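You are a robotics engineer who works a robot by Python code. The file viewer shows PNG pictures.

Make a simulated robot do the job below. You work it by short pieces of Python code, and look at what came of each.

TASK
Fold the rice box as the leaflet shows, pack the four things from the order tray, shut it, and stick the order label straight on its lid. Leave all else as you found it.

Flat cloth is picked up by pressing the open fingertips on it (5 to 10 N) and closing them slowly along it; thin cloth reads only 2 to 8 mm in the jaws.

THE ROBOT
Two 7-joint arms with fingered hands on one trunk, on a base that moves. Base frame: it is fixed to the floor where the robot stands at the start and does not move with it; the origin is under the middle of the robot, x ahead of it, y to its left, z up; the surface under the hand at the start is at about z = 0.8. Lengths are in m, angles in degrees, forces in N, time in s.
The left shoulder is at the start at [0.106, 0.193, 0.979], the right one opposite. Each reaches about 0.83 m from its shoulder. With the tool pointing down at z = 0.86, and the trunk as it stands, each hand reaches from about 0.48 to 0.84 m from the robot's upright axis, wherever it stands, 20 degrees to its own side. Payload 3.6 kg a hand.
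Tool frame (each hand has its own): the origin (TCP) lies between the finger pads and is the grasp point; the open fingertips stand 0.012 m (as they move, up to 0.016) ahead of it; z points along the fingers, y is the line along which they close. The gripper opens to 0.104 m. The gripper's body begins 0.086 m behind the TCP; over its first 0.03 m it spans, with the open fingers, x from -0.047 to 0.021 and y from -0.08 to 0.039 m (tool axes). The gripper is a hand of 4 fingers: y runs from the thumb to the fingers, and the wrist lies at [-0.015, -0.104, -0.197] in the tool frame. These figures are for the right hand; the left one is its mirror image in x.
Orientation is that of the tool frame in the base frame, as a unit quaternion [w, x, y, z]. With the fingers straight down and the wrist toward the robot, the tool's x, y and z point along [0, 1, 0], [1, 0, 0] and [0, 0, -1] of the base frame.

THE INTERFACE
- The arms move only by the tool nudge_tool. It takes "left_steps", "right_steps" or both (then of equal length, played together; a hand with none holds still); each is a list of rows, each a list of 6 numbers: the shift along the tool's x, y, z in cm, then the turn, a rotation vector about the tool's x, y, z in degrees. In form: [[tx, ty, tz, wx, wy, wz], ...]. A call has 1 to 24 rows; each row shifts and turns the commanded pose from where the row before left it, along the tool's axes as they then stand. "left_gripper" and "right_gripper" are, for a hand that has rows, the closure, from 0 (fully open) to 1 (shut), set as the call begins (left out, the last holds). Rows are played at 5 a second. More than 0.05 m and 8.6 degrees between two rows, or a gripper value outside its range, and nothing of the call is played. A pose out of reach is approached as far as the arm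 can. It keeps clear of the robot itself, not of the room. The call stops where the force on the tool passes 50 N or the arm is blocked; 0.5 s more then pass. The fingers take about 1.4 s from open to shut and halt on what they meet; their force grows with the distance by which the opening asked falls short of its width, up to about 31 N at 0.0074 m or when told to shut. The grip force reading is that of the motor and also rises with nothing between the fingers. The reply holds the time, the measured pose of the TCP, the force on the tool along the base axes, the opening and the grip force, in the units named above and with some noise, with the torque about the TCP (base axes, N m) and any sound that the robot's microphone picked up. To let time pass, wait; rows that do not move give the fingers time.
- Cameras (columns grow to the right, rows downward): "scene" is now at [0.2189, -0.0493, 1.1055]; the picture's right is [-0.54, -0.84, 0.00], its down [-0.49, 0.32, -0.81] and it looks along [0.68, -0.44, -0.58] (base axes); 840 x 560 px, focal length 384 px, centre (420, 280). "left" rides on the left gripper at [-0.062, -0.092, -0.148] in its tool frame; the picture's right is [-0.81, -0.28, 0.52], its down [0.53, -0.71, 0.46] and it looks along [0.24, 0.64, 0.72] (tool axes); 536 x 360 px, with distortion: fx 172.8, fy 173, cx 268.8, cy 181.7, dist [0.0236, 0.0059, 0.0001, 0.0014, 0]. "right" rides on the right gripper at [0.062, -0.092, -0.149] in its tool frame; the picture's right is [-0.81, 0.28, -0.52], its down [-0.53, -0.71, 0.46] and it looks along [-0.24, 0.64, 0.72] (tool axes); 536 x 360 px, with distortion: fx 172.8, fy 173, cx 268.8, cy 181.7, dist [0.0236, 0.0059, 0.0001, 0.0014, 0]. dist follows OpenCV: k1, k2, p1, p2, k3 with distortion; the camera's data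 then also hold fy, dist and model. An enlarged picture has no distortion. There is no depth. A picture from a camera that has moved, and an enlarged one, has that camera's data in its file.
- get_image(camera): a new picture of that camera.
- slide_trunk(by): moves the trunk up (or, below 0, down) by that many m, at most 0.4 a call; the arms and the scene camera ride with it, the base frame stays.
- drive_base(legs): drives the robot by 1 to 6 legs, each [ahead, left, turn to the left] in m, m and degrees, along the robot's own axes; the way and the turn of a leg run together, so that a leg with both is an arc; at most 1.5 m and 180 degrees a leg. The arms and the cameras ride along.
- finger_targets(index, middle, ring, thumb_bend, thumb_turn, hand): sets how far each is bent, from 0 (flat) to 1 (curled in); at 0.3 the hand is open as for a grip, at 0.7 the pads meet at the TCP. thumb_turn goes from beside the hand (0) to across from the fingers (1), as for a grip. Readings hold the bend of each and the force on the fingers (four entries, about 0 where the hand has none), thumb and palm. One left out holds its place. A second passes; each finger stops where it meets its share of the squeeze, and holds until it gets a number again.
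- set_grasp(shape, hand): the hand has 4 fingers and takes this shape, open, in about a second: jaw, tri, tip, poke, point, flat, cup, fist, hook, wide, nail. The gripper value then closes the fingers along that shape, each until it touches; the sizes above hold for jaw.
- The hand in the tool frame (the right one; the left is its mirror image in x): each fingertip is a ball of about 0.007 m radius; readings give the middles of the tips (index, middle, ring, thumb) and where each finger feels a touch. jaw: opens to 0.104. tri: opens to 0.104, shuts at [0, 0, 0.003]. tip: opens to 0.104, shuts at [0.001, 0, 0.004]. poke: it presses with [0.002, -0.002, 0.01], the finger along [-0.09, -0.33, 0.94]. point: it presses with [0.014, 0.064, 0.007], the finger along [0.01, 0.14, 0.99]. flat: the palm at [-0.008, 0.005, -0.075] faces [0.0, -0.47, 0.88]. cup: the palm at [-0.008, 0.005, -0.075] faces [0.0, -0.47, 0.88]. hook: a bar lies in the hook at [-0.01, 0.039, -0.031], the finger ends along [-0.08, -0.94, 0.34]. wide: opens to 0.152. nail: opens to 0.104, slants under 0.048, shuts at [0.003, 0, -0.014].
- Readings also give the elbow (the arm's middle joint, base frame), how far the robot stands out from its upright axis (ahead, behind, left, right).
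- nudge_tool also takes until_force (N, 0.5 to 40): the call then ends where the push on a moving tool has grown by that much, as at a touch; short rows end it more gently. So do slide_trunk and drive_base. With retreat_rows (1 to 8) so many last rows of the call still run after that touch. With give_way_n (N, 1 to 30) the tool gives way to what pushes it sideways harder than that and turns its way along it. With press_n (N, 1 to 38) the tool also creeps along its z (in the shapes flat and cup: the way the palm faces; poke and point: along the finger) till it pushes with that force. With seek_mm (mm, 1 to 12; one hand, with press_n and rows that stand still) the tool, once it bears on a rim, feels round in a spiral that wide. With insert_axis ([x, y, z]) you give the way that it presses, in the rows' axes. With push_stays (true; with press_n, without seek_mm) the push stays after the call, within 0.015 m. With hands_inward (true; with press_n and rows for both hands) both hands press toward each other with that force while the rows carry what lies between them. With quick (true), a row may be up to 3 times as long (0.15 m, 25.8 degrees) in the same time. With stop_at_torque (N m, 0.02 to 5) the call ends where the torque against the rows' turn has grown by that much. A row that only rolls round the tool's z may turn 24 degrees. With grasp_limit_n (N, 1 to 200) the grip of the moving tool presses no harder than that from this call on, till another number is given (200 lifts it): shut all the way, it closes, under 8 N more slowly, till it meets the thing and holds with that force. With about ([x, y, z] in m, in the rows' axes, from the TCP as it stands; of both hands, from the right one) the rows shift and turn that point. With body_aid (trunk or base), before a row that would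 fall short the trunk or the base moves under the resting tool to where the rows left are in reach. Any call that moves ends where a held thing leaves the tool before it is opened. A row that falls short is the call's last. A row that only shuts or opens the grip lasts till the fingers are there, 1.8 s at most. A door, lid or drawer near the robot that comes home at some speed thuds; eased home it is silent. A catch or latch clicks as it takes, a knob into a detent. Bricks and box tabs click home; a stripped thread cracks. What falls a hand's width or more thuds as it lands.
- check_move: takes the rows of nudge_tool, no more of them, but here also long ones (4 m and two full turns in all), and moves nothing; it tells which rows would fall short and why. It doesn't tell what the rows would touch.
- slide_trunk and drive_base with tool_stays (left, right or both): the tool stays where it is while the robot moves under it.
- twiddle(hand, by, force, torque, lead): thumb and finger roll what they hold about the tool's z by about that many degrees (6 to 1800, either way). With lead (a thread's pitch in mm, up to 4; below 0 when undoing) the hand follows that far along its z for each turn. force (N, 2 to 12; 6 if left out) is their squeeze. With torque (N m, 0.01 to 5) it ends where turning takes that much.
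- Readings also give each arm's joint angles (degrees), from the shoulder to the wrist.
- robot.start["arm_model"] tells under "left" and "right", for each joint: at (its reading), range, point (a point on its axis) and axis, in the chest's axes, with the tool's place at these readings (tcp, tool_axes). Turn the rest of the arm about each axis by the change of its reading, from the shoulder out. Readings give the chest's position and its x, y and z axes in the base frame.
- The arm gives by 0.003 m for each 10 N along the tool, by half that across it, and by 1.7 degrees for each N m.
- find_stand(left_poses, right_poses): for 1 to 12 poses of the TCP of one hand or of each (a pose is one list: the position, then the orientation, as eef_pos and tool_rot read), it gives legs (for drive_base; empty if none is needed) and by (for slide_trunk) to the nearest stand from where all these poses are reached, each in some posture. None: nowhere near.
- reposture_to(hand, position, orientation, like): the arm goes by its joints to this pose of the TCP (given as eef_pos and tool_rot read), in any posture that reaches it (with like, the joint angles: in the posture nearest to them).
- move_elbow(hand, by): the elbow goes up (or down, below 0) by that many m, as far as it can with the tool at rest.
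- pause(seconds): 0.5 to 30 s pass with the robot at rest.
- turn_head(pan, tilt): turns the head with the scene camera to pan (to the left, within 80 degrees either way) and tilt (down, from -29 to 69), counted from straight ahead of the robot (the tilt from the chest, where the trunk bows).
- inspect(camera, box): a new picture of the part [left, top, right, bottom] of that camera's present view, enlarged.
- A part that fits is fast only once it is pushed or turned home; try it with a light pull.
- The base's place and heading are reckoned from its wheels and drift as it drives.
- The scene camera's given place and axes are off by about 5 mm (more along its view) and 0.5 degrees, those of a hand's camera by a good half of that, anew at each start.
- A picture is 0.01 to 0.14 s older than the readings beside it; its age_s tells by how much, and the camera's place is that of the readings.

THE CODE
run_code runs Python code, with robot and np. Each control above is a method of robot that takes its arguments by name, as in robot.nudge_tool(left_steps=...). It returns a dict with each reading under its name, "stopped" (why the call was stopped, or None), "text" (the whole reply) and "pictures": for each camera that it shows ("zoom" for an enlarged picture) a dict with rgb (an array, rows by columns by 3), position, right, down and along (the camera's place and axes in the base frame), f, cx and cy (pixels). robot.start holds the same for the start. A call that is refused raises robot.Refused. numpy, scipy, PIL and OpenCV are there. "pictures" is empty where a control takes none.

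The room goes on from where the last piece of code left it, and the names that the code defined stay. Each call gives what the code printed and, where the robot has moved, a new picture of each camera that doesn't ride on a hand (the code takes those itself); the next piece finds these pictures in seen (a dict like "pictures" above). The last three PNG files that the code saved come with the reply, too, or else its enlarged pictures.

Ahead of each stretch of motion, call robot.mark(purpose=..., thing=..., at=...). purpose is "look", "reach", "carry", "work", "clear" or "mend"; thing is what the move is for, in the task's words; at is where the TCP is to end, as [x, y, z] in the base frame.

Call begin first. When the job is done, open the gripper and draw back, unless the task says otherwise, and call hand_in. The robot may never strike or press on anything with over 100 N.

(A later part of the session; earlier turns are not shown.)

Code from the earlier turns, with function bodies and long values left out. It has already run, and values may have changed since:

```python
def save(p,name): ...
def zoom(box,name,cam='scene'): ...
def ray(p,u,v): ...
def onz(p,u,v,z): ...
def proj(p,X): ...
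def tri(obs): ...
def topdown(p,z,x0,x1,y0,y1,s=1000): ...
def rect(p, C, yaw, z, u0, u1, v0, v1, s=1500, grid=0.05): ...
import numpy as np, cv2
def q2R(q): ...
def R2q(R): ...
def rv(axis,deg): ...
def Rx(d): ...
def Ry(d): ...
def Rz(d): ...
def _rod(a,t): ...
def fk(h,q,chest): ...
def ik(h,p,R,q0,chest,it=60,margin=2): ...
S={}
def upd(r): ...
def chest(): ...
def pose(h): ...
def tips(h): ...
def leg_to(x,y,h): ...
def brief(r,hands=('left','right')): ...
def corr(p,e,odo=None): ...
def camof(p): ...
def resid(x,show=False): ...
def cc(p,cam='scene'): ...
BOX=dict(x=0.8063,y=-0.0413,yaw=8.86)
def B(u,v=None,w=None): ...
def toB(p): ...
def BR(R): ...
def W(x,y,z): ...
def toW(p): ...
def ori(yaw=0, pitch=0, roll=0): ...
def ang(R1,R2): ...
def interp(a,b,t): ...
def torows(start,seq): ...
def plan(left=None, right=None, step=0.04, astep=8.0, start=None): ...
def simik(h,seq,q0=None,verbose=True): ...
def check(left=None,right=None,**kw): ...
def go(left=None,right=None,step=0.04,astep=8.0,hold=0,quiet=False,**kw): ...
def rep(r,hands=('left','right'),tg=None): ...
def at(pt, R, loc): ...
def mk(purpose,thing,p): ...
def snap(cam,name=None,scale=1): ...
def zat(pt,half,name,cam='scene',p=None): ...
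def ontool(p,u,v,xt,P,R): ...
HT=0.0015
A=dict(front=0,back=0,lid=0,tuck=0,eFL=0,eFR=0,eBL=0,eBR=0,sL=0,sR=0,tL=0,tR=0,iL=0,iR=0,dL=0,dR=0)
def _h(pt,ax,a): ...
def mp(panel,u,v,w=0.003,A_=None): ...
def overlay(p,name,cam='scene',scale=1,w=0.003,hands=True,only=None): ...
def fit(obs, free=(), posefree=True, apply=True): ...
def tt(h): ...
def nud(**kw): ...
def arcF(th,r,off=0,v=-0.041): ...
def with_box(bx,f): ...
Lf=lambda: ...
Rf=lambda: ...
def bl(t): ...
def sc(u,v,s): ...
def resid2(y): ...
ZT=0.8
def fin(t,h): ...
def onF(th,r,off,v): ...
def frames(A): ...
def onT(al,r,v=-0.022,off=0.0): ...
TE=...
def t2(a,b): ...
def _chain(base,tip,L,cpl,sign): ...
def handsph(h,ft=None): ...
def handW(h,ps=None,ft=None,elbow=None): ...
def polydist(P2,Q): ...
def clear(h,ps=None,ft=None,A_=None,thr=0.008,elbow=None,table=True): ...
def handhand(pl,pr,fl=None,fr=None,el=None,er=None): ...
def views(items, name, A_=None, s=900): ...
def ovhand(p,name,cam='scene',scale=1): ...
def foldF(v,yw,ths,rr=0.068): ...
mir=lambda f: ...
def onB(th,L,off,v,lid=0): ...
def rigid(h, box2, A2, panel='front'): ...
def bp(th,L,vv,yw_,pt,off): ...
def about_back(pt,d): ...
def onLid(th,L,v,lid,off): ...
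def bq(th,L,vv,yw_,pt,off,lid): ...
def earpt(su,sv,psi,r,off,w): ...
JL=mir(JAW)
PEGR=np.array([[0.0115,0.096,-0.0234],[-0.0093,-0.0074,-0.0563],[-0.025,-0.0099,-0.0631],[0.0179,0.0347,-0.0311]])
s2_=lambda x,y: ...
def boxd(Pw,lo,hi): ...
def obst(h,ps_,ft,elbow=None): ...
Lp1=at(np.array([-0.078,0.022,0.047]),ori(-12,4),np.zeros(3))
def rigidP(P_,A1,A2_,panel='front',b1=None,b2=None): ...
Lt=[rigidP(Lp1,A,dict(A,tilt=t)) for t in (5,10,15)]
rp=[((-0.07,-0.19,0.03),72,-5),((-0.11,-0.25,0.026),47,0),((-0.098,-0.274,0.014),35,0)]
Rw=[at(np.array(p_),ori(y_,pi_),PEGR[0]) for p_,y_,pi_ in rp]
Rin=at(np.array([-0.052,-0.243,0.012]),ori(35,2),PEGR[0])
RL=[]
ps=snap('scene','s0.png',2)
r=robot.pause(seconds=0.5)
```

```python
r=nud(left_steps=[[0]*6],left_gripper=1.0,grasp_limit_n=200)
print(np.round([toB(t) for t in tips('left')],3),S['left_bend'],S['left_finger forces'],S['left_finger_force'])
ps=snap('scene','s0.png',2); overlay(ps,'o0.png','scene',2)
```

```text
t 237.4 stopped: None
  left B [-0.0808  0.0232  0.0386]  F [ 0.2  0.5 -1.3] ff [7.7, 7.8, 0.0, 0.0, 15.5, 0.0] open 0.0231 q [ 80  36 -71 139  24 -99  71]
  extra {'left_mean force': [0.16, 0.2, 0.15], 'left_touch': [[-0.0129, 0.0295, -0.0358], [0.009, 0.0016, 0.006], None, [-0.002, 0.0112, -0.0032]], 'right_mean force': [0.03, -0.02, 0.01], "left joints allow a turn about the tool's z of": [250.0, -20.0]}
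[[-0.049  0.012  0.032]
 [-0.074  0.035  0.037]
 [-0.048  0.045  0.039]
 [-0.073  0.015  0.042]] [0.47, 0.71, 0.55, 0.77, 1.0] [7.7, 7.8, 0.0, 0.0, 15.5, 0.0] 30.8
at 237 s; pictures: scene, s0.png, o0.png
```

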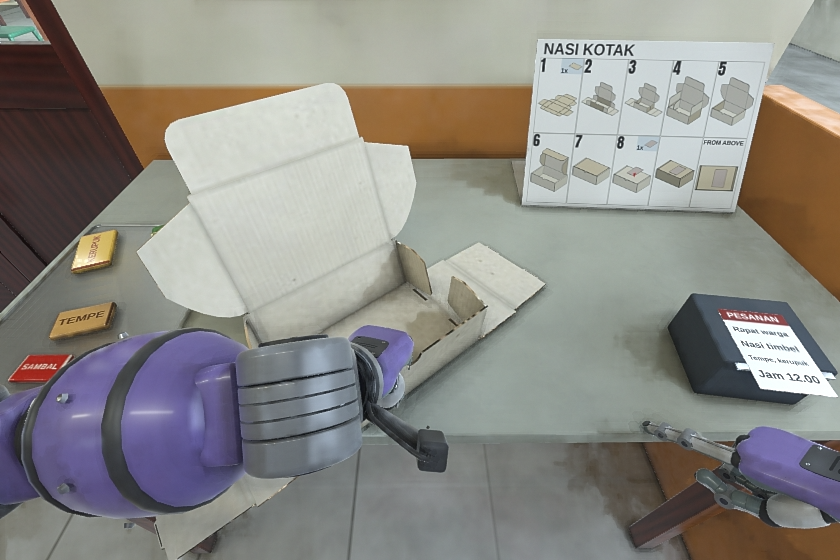

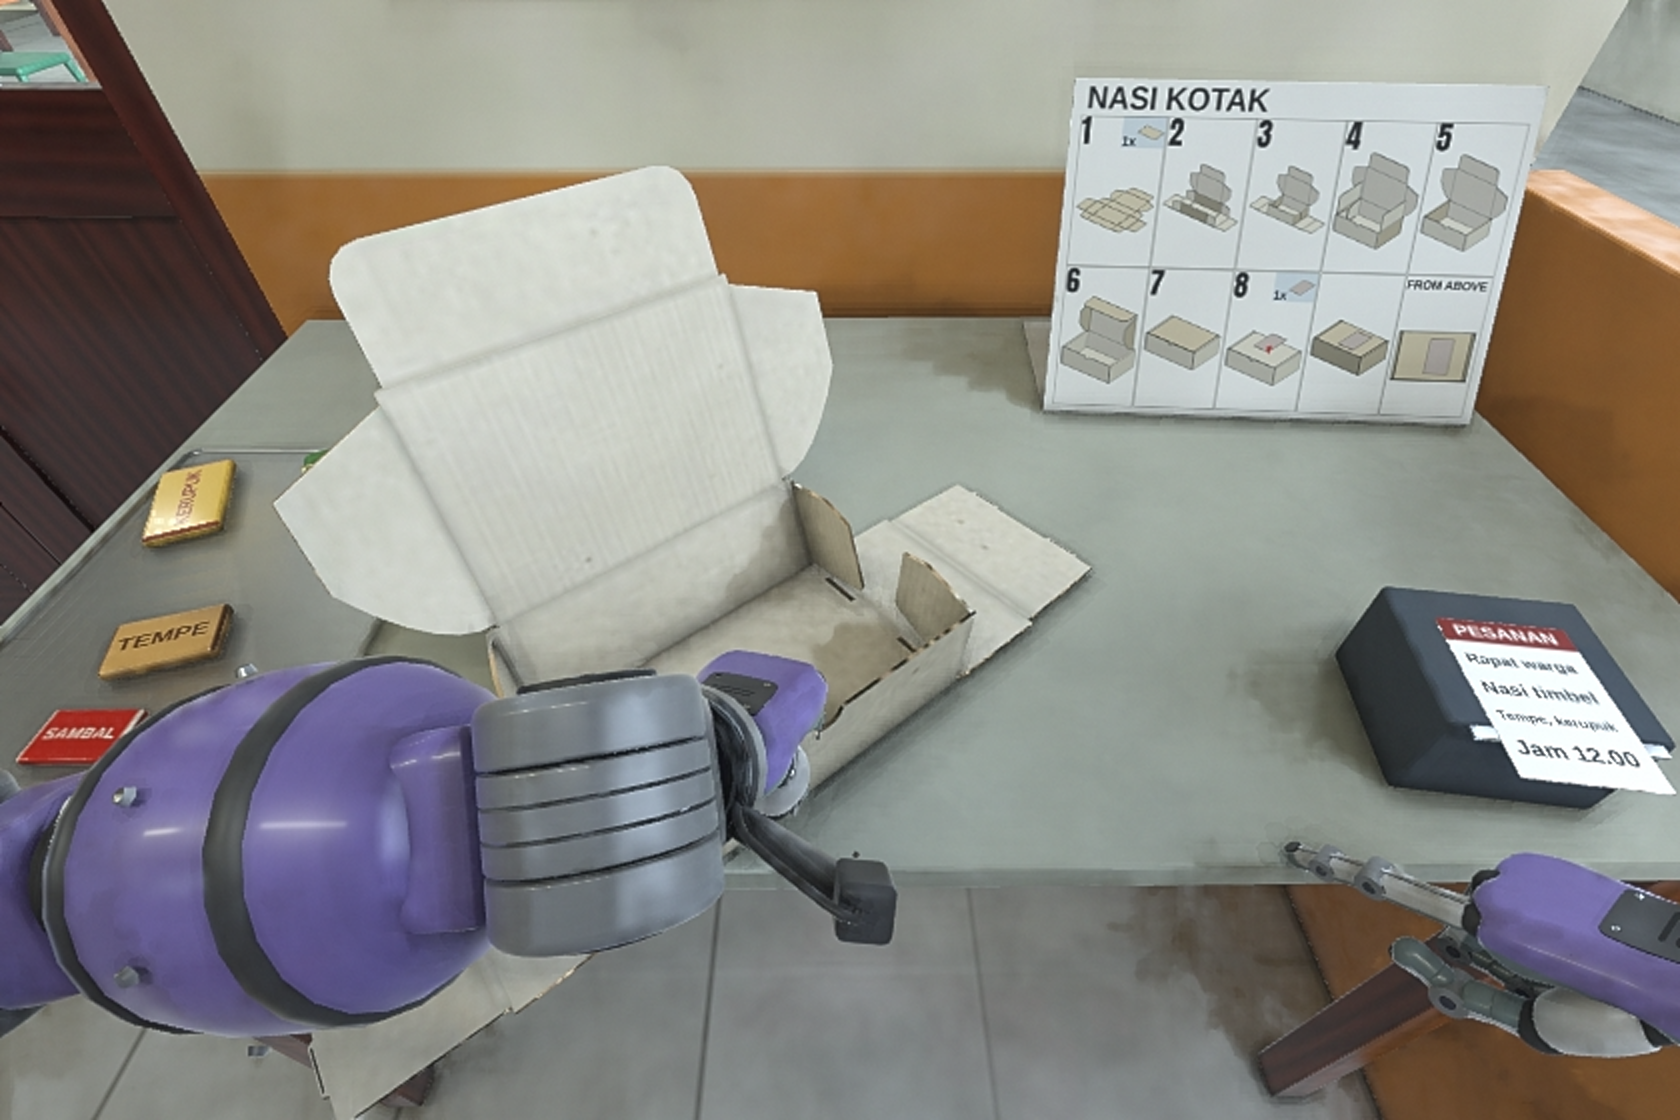

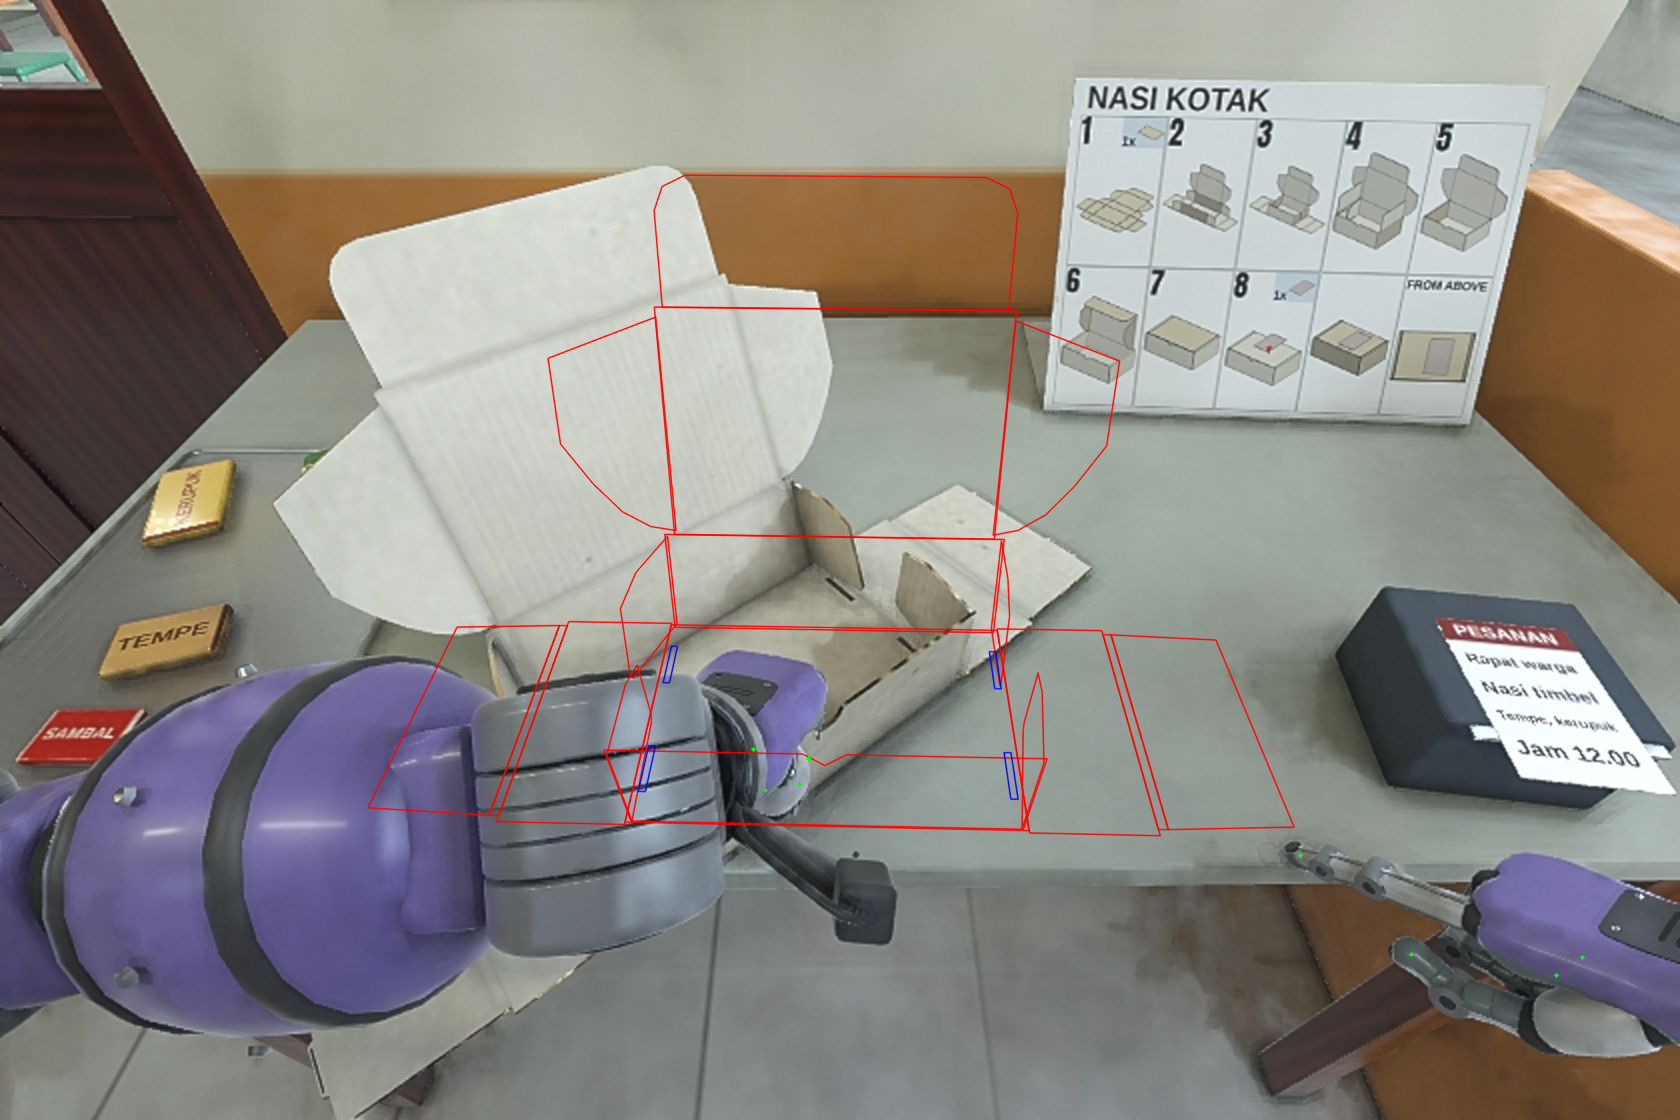

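```python
BOX0=dict(BOX)
BOX.update(yaw=BOX['yaw']+38); c_=W(0.46,0.06,0.8); BOX.update(x=c_[0],y=c_[1])
ps=snap('scene','s0.png',2)
obs=[(ps,'scene',('iR',-0.0732,-0.2843),s2_(1091,567)),(ps,'scene',('iR',0.0732,-0.2843),s2_(959,486)),(ps,'scene',('sR',-0.0805,-0.2015),s2_(1031,622)),
(ps,'scene',('front',-0.079,-0.12,0.0),s2_(960,677)),(ps,'scene',('front',-0.157,-0.12,0.0015),s2_(974,613)),
(ps,'scene',('base',0.079,-0.12),s2_(812,565)),(ps,'scene',('sL',-0.0805,0.2015),s2_(514,1010)),
(ps,'scene',('lid',0.311,0.113),s2_(374,392)),(ps,'scene',('lid',0.311,-0.113),s2_(724,274)),(ps,'scene',('back',0.157,-0.12),s2_(791,480)),
(ps,'scene',('eBR',0.139,-0.195,0.0015),s2_(851,530)),(ps,'scene',('eFR',-0.139,-0.195,0.0015),s2_(906,553)),(ps,'scene',('dL',0.281,0.1813),s2_(274,503))]
fit(obs,free=('front','back','lid','eBR','eFR','dL','tilt','sL'))
overlay(ps,'o0.png','scene',2)
r=robot.pause(seconds=0.5); rep(r); print(np.round([toB(t) for t in tips('left')],3),toW(B(0,0,0)))
```

```text
fit [ 0.6911  0.0618 15.1938] {'front': np.float64(82.2), 'back': np.float64(74.7), 'lid': np.float64(-3.7), 'eBR': np.float64(95.0), 'eFR': np.float64(80.6), 'dL': np.float64(18.4), 'tilt': np.float64(2.5), 'sL': np.float64(0.5)} res mm [1.  1.6 0.7 4.1 1.2 2.1 0.3 2.1 1.2 1.6 0.8 1.1 0.3]
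t 237.9 stopped: None
  left B [-0.0889  0.0343  0.0387]  F [-0.3 -0.7  0. ] ff [11.4, 11.5, 0.1, 0.0, 23.1, 0.0] open 0.0 q [  80   36  -71  139   24 -100   71]
  right B [-0.3939 -0.1789 -0.0077]  F [-0.1  0.9  0. ] ff [0.1, 0.0, 0.0, 0.0, 0.0, 0.0] open 0.0481 q [ 69 108 -81 134  68 -14   1]
  extra {'left_mean force': [0.25, 0.13, -0.11], 'left_touch': [[-0.0078, 0.0247, 0.0065], [0.0071, -0.0008, 0.0054], None, [-0.0036, 0.0121, -0.0005]], 'right_mean force': [-0.26, 0.58, 0.13]}
[[-0.076  0.01   0.033]
 [-0.079  0.04   0.035]
 [-0.053  0.033  0.038]
 [-0.089  0.022  0.04 ]] [0.4916 0.0643 0.8   ]
at 238 s; pictures: scene, s0.png, o0.png
```

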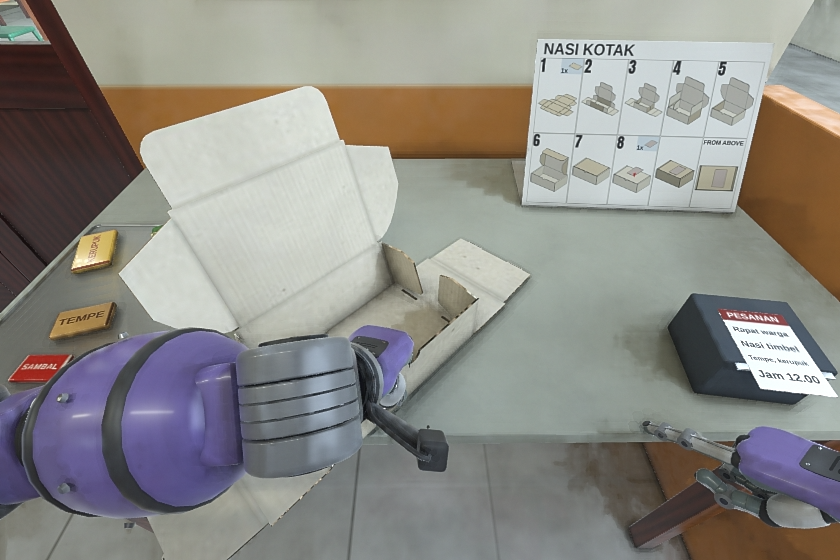

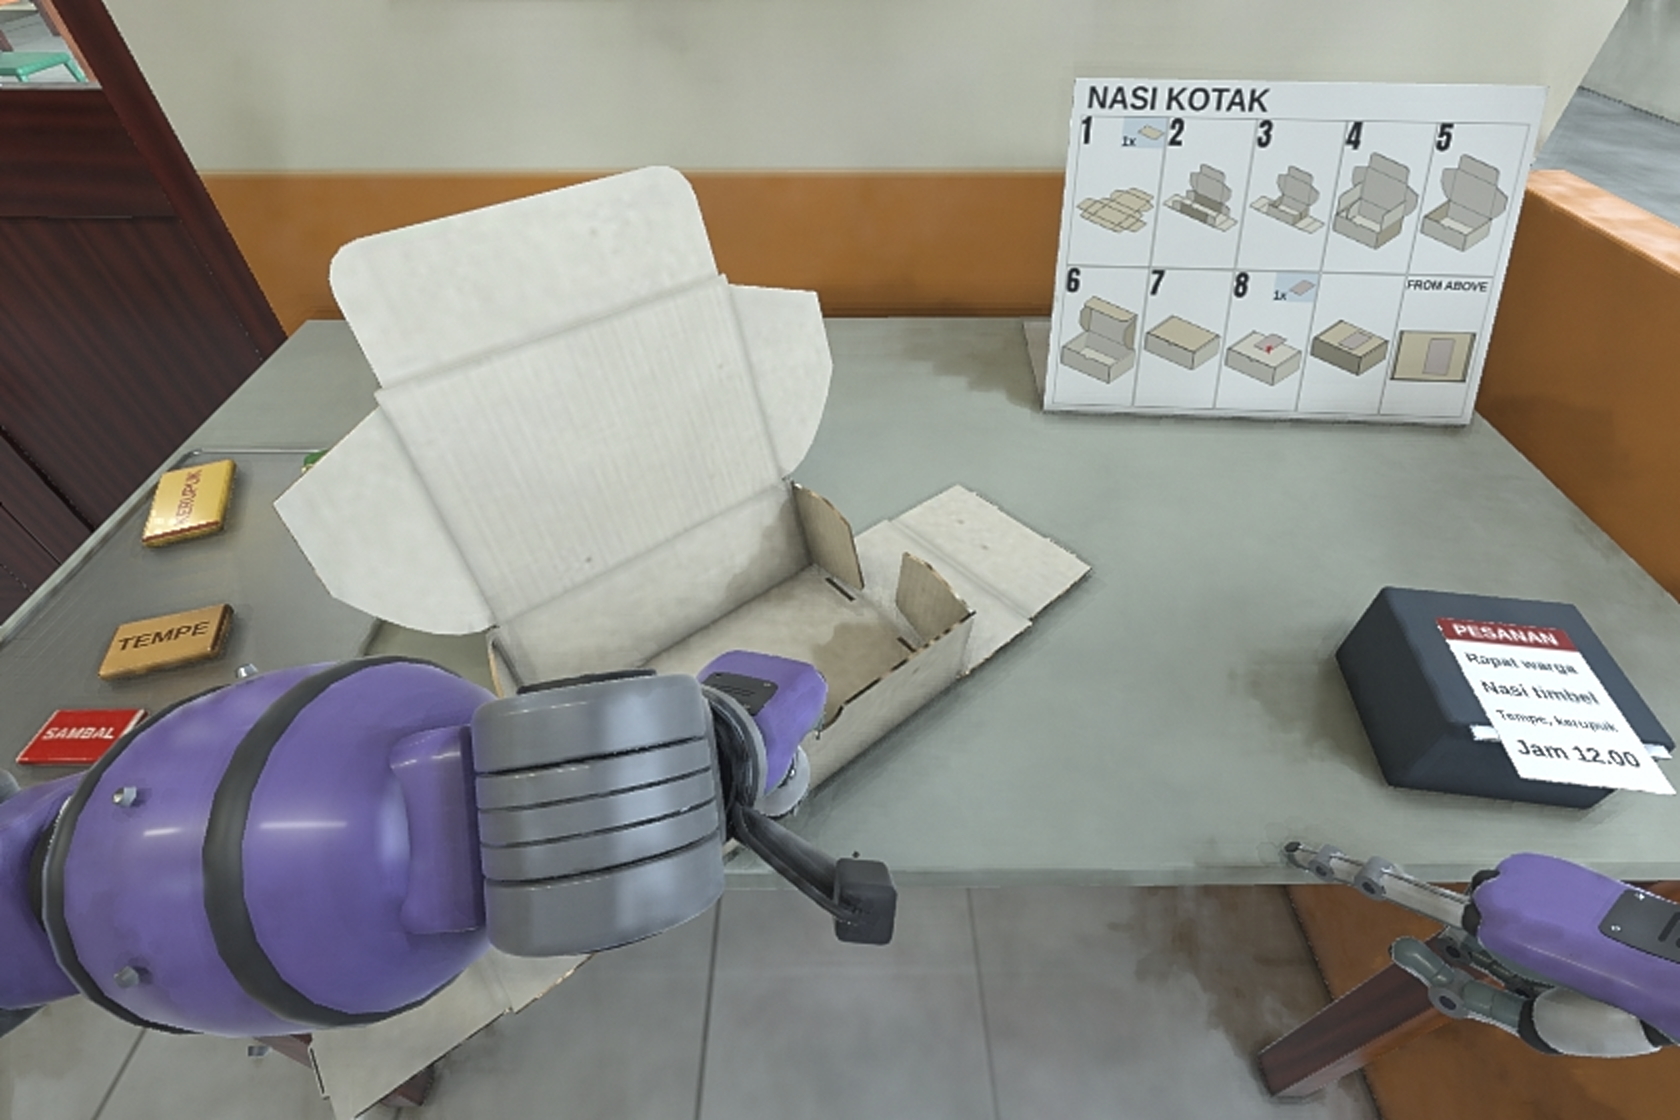

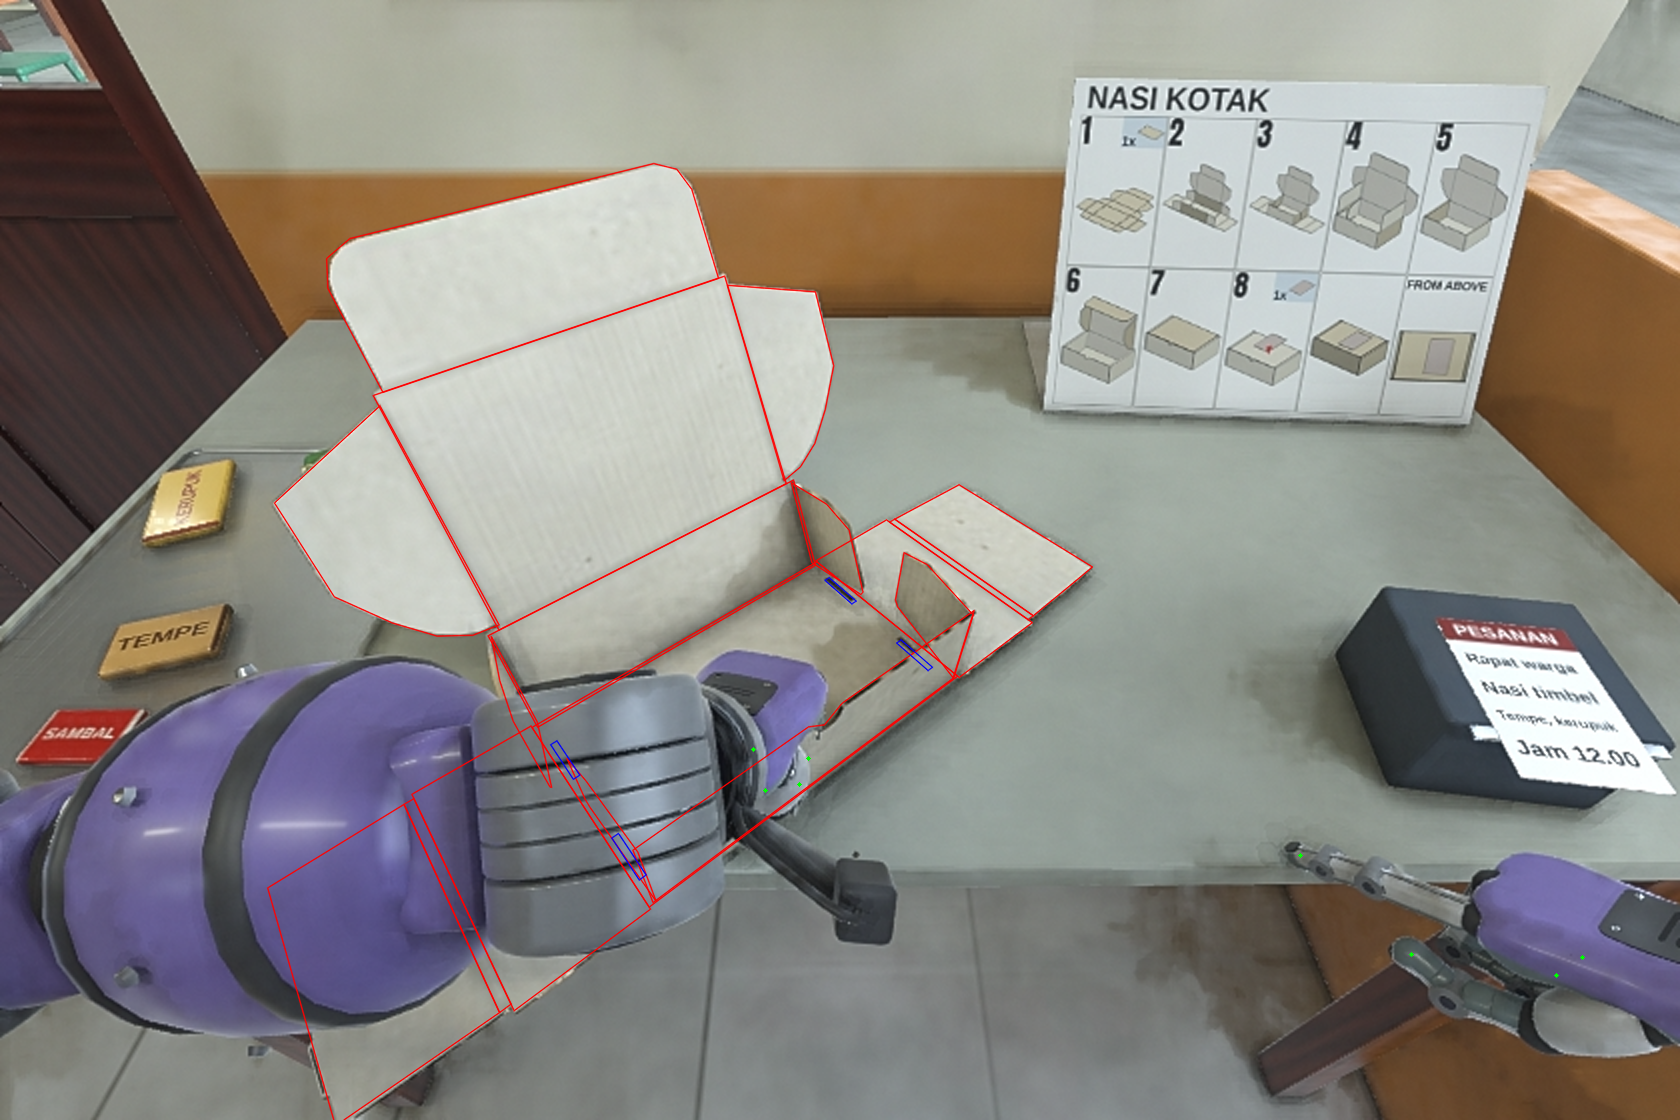

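```python
r=robot.pause(seconds=1.0); rep(r,['left']); print(np.round([toB(t) for t in tips('left')],3),S['left_bend'])
ps=snap('scene','s0.png',2)
```

```text
t 239.0 stopped: None
  left B [-0.089   0.0342  0.0387]  F [-0.2  0.1  0.1] ff [14.8, 7.2, 0.0, 0.1, 20.0, 0.0] open 0.0 q [ 80  36 -71 139  24 -99  71]
  extra {'left_mean force': [0.09, 0.09, 0.02], 'left_touch': [[-0.0082, 0.0272, 0.003], [0.0074, -0.0044, 0.0034], None, [-0.0067, 0.0186, -0.0028]], 'right_mean force': [0.11, -0.38, -0.07]}
[[-0.075  0.008  0.036]
 [-0.081  0.042  0.036]
 [-0.061  0.041  0.038]
 [-0.088  0.015  0.042]] [0.53, 0.72, 0.67, 0.7, 0.99]
at 239 s; pictures: scene, s0.png
```

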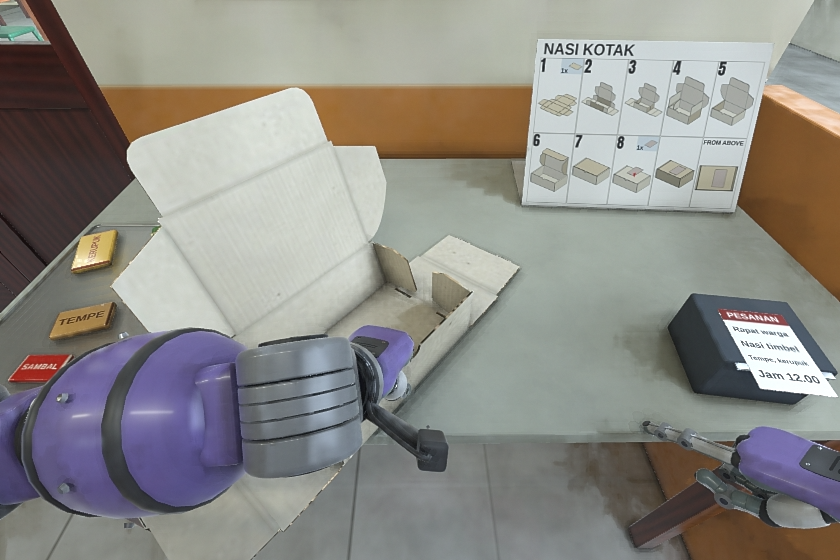

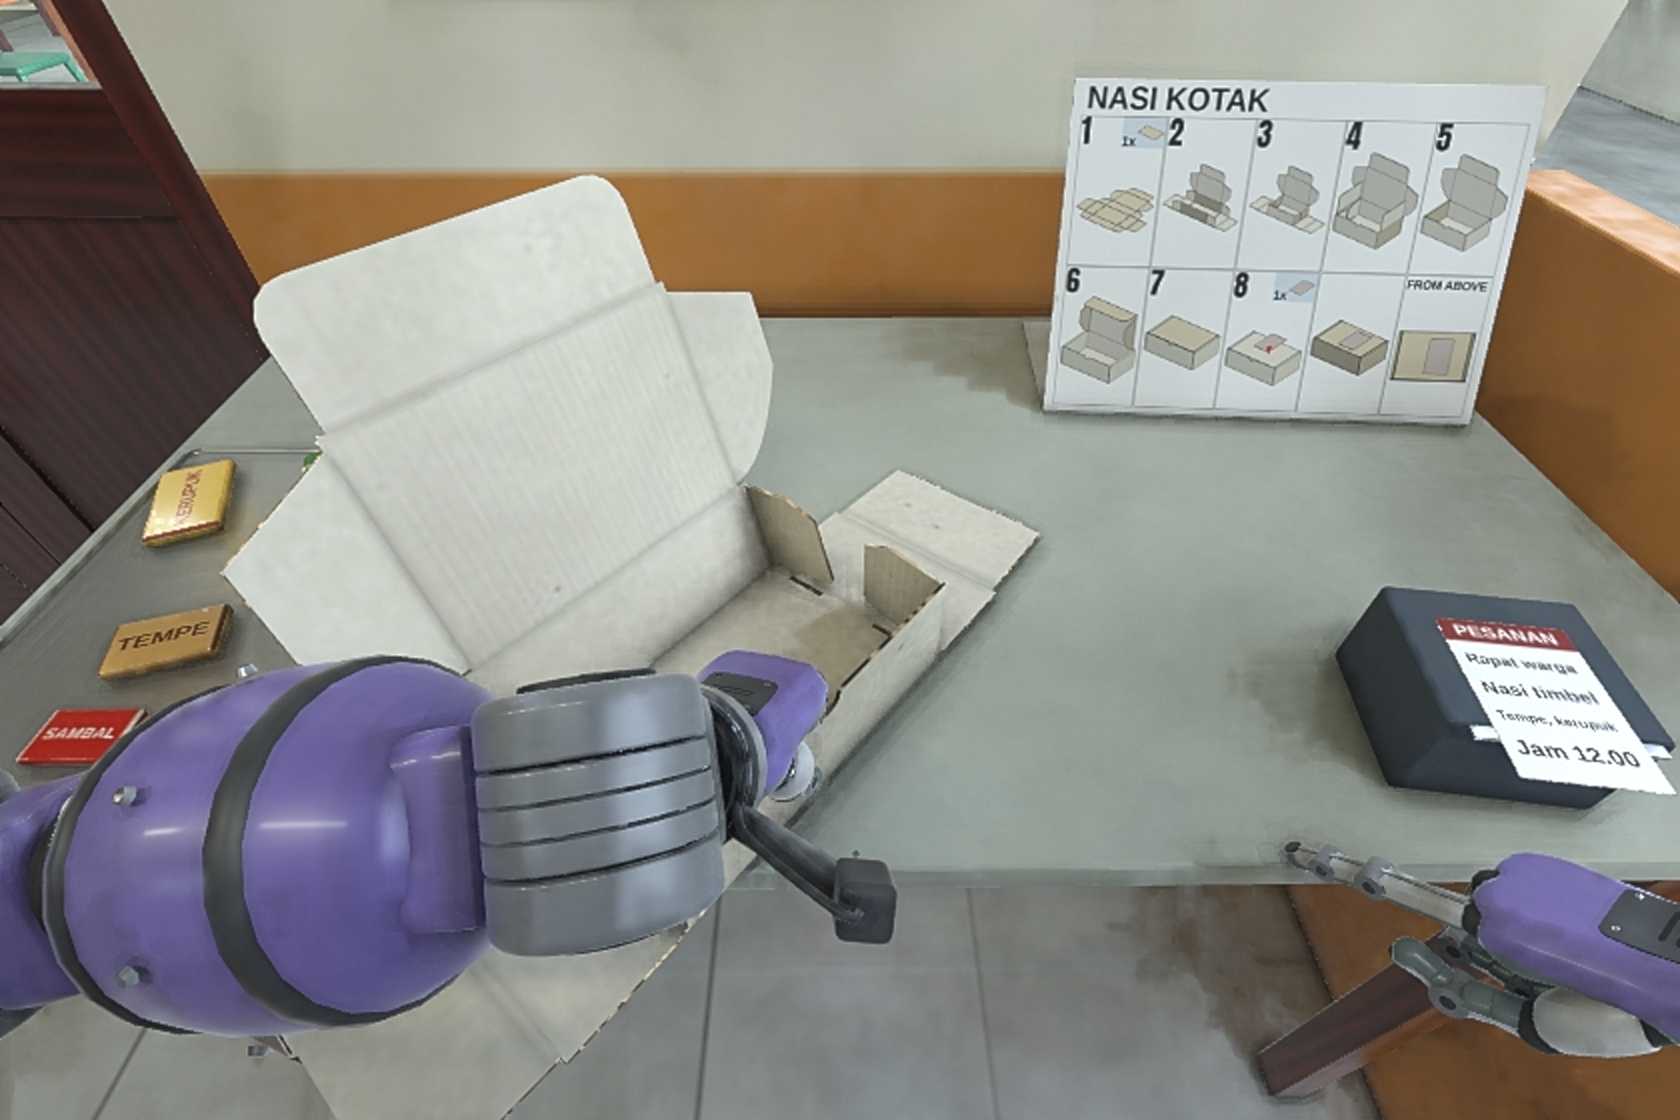

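```python
HW=S['robot x, y, heading'][2]
def oriW(yaw=0,pitch=0,roll=0): return Rz(HW)@ori(yaw,pitch,roll)
def atW(p_,R_,loc): 
    Rb=Rz(HW)@R_; return W(*p_)-Rb@np.asarray(loc,float),Rb
p0,R0=pose('left'); print(toW(p0),HW)
Lr=[(p0+Rz(HW)@np.array([0.008*f,0.005*f,0]),Rz(-64*f)@R0) for f in (0.1,0.3,1.0)]
Rr=[atW((0.345,-0.29,0.815),ori(45,0),PEGR[0]),atW((0.325,-0.32,0.80),ori(58,-3),PEGR[0]),atW((0.325,-0.33,0.79),ori(66,-5),PEGR[0])]
for P_ in Rr: print(obst('right',P_,PEGR),clear('right',P_,PEGR))
check(left=Lr,right=Rr,astep=5)
```

```text
[0.4016 0.0326 0.8387] -25.2
 
 
 
left rows 15 worst [ 0.  0. 11.] q [ 91  50 -73 124  75 -57  -7] elbowW [0.2795 0.4093 1.0174]
right rows 15 worst [0.0001 0.042  0.    ] q [ 85 104 -90 109 127 -45 -87] elbowW [ 0.0394 -0.5041  1.1501]
every row is in reach
left fingertips at the last pose, as now bent (base frame): [[0.596, 0.045, 0.835], [0.617, 0.072, 0.836], [0.63, 0.055, 0.839], [0.592, 0.059, 0.842]]
right fingertips at the last pose, as now bent (base frame): [[0.372, -0.224, 0.791], [0.311, -0.306, 0.833], [0.319, -0.318, 0.838], [0.322, -0.259, 0.804]]
at 239 s; pictures: scene
```

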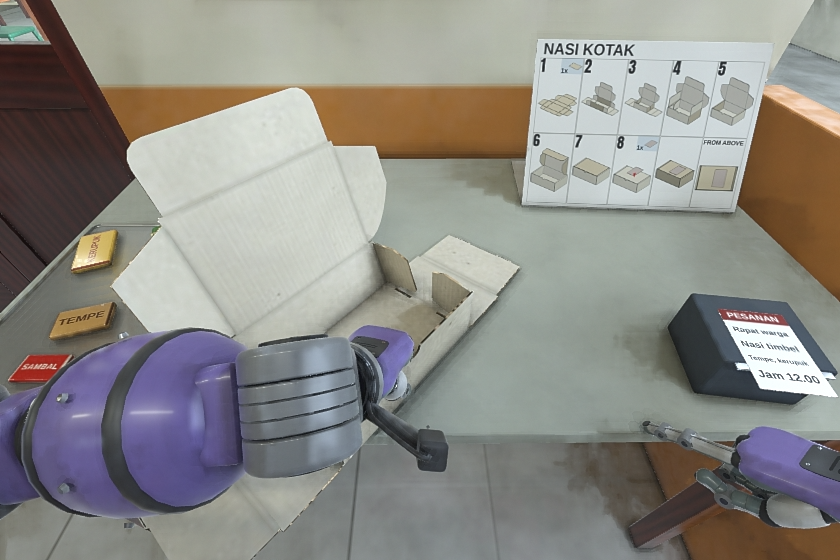

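```python
Lr=[(p0+Rz(HW)@np.array([0.008*f,-0.005*min(1,3*f),0]),Rz(-64*f)@R0) for f in (0.1,0.3,1.0)]
mk('mend','rice box, turned back after it twisted in the grip',Lr[-1])
r=go(left=Lr,right=Rr,astep=5,hold=1)
ps=snap('scene','s0.png',2)
print(S['left_bend'])
```

```text
t 242.6 stopped: None
  left B [-0.0859  0.0235  0.0381] err 0.0018 0.3 F [-0.1  1.1  0.2] ff [16.8, 5.9, 0.0, 0.1, 20.8, 0.0] open 0.0 q [ 92  48 -74 123  74 -58  -6]
  right B [-0.4675 -0.2447 -0.026 ] err 0.0023 0.5 F [-0.1  0.   0.1] ff [0.0, 0.0, 0.0, 0.0, 0.0, 0.0] open 0.0481 q [ 85 104 -90 109 128 -45 -88]
  extra {'left_touch': [[-0.0086, 0.0274, 0.0026], [0.0082, -0.0062, 0.003], None, [-0.0079, 0.0207, -0.0047]], "left joints allow a turn about the tool's z of": [190.0, -140.0], "right joints allow a turn about the tool's z of": [30.0, -150.0]}
[0.53, 0.73, 0.67, 0.7, 0.99]
at 243 s; pictures: scene, s0.png
```

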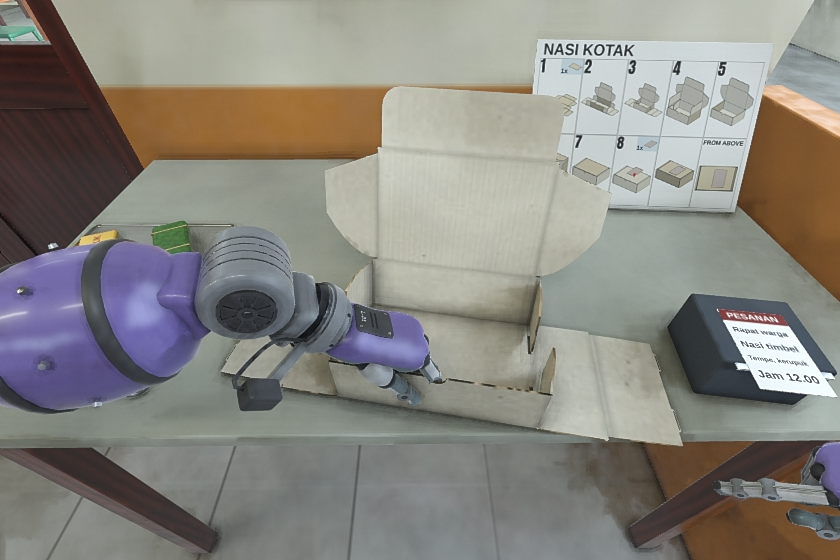

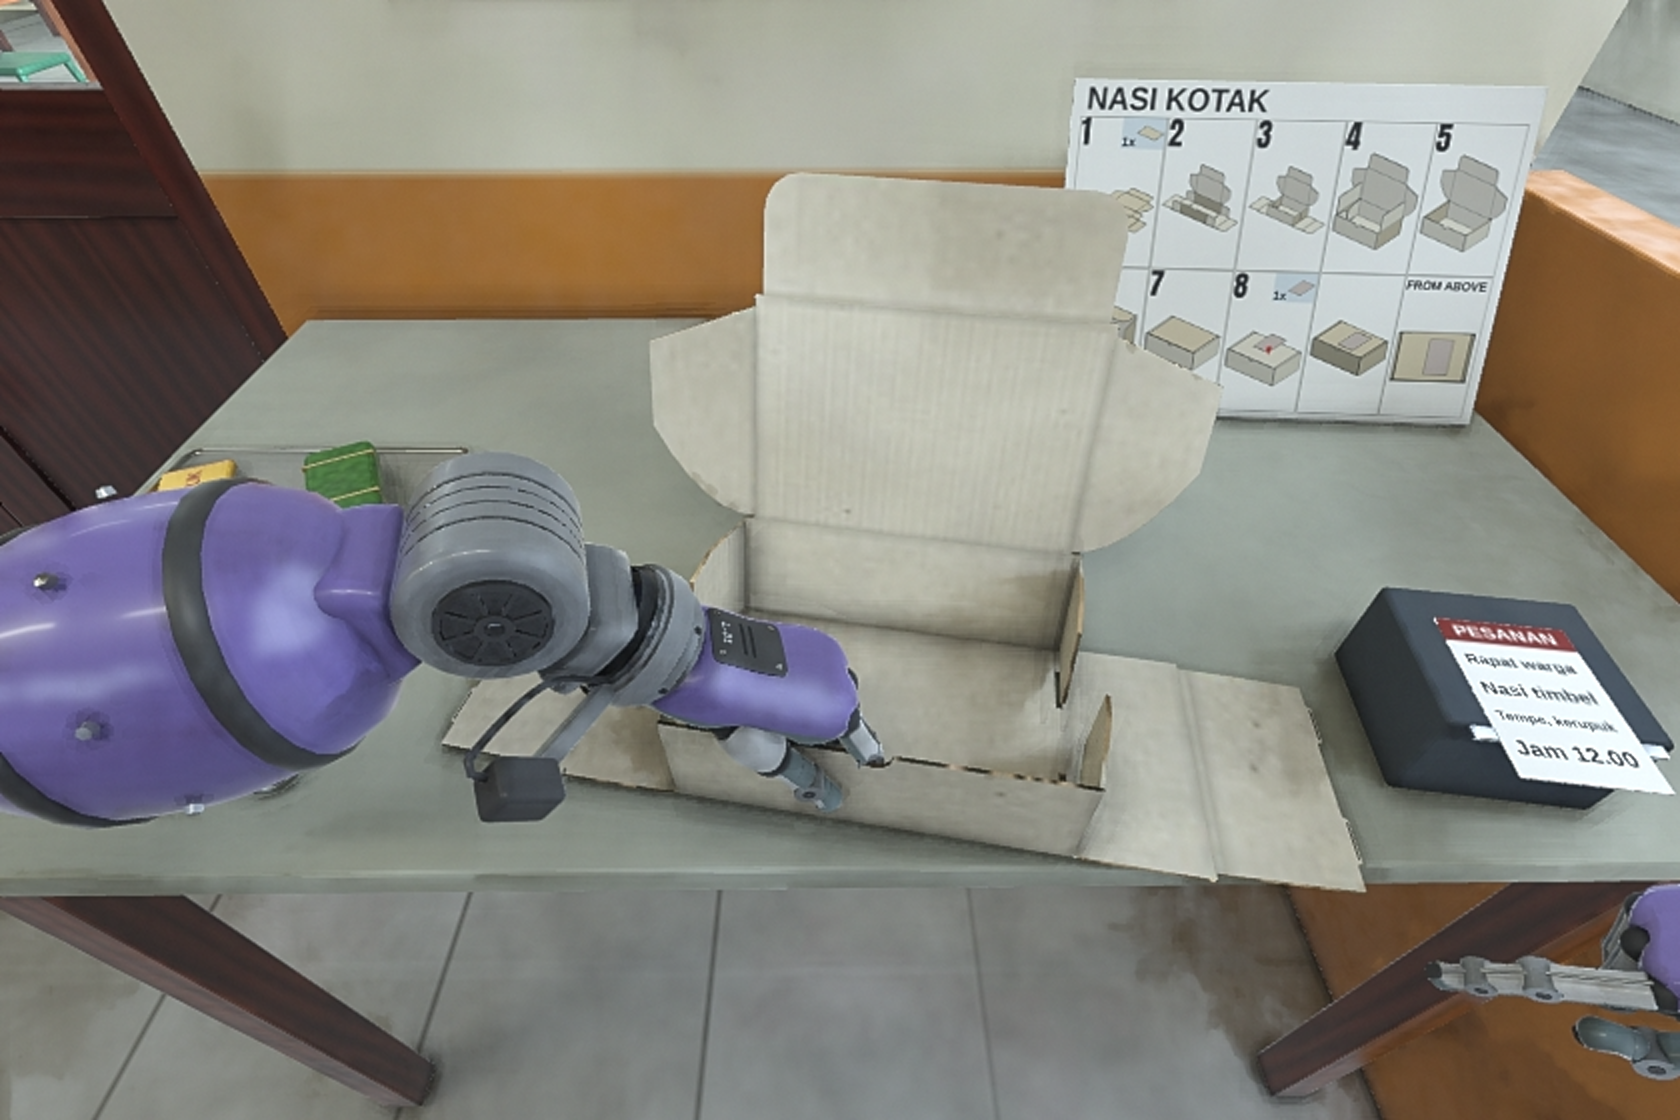

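```python
BOX.update(yaw=HW-7); c_=W(0.495,-0.02,0.8); BOX.update(x=c_[0],y=c_[1])
obs=[(ps,'scene',('iR',-0.0732,-0.2843),s2_(1365,890)),(ps,'scene',('iR',0.0732,-0.2843),s2_(1299,688)),(ps,'scene',('sR',-0.0805,-0.2015),s2_(1216,880)),(ps,'scene',('sR',0.0805,-0.2015),s2_(1176,663)),
(ps,'scene',('iL',-0.0732,0.2843),s2_(442,744)),(ps,'scene',('front',-0.157,-0.12,0.0015),s2_(1103,789)),(ps,'scene',('front',-0.157,0.12,0.0015),s2_(658,722)),
(ps,'scene',('base',0.079,-0.12),s2_(1059,648)),
(ps,'scene',('lid',0.311,0.113),s2_(755,294)),(ps,'scene',('lid',0.311,-0.113),s2_(1119,325)),(ps,'scene',('back',0.157,-0.12),s2_(1082,554)),
(ps,'scene',('eBR',0.139,-0.195,0.0015),s2_(1078,640)),(ps,'scene',('eFR',-0.139,-0.195,0.0015),s2_(1109,696)),(ps,'scene',('dL',0.281,0.1813),s2_(650,342)),(ps,'scene',('dR',0.281,-0.1813),s2_(1222,385))]
fit(obs,free=('front','back','lid','eBR','eFR','dL','dR','tilt'))
overlay(ps,'o0.png','scene',2)
print(toW(B(0,0,0)),BOX['yaw']-HW,toW(B(-0.0732,-0.2843,0)),toW(B(0.0732,-0.2843,0)),toW(B(0.0732,0.2843,0)))
print(np.round([toB(t) for t in tips('left')],3),toB(pose('left')[0]))
pc=cc(ps,'scene')
for px in [(1365,862),(1365,880),(900,862),(900,882),(300,872),(300,892)]: print(px,np.round(toW(onz(pc,*s2_(*px),0.8)),4))
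```

```text
fit [  0.6434  -0.0194 -34.5597] {'front': np.float64(88.7), 'back': np.float64(74.8), 'lid': np.float64(-5.1), 'eBR': np.float64(95.0), 'eFR': np.float64(79.8), 'dL': np.float64(26.8), 'dR': np.float64(0.1), 'tilt': np.float64(1.0)} res mm [0.8 1.6 0.7 0.7 0.9 0.8 0.6 1.7 1.5 1.1 3.1 1.3 0.1 0.5 0.2]
[ 0.4831 -0.0295  0.8   ] -9.359659999678282 [ 0.3646 -0.2981  0.8   ] [ 0.5091 -0.322   0.8   ] [0.6015 0.2391 0.8   ]
[[-0.073  0.015  0.035]
 [-0.072  0.052  0.036]
 [-0.051  0.043  0.038]
 [-0.084  0.023  0.042]] [-0.0803  0.0435  0.0381]
(1365, 862) [ 0.3841 -0.3101  0.8   ]
(1365, 880) [ 0.3734 -0.305   0.8   ]
(900, 862) [ 0.3825 -0.0347  0.8   ]
(900, 882) [ 0.3706 -0.0341  0.8   ]
(300, 872) [0.3743 0.3177 0.8   ]
(300, 892) [0.3627 0.3118 0.8   ]
at 243 s; pictures: o0.png
```

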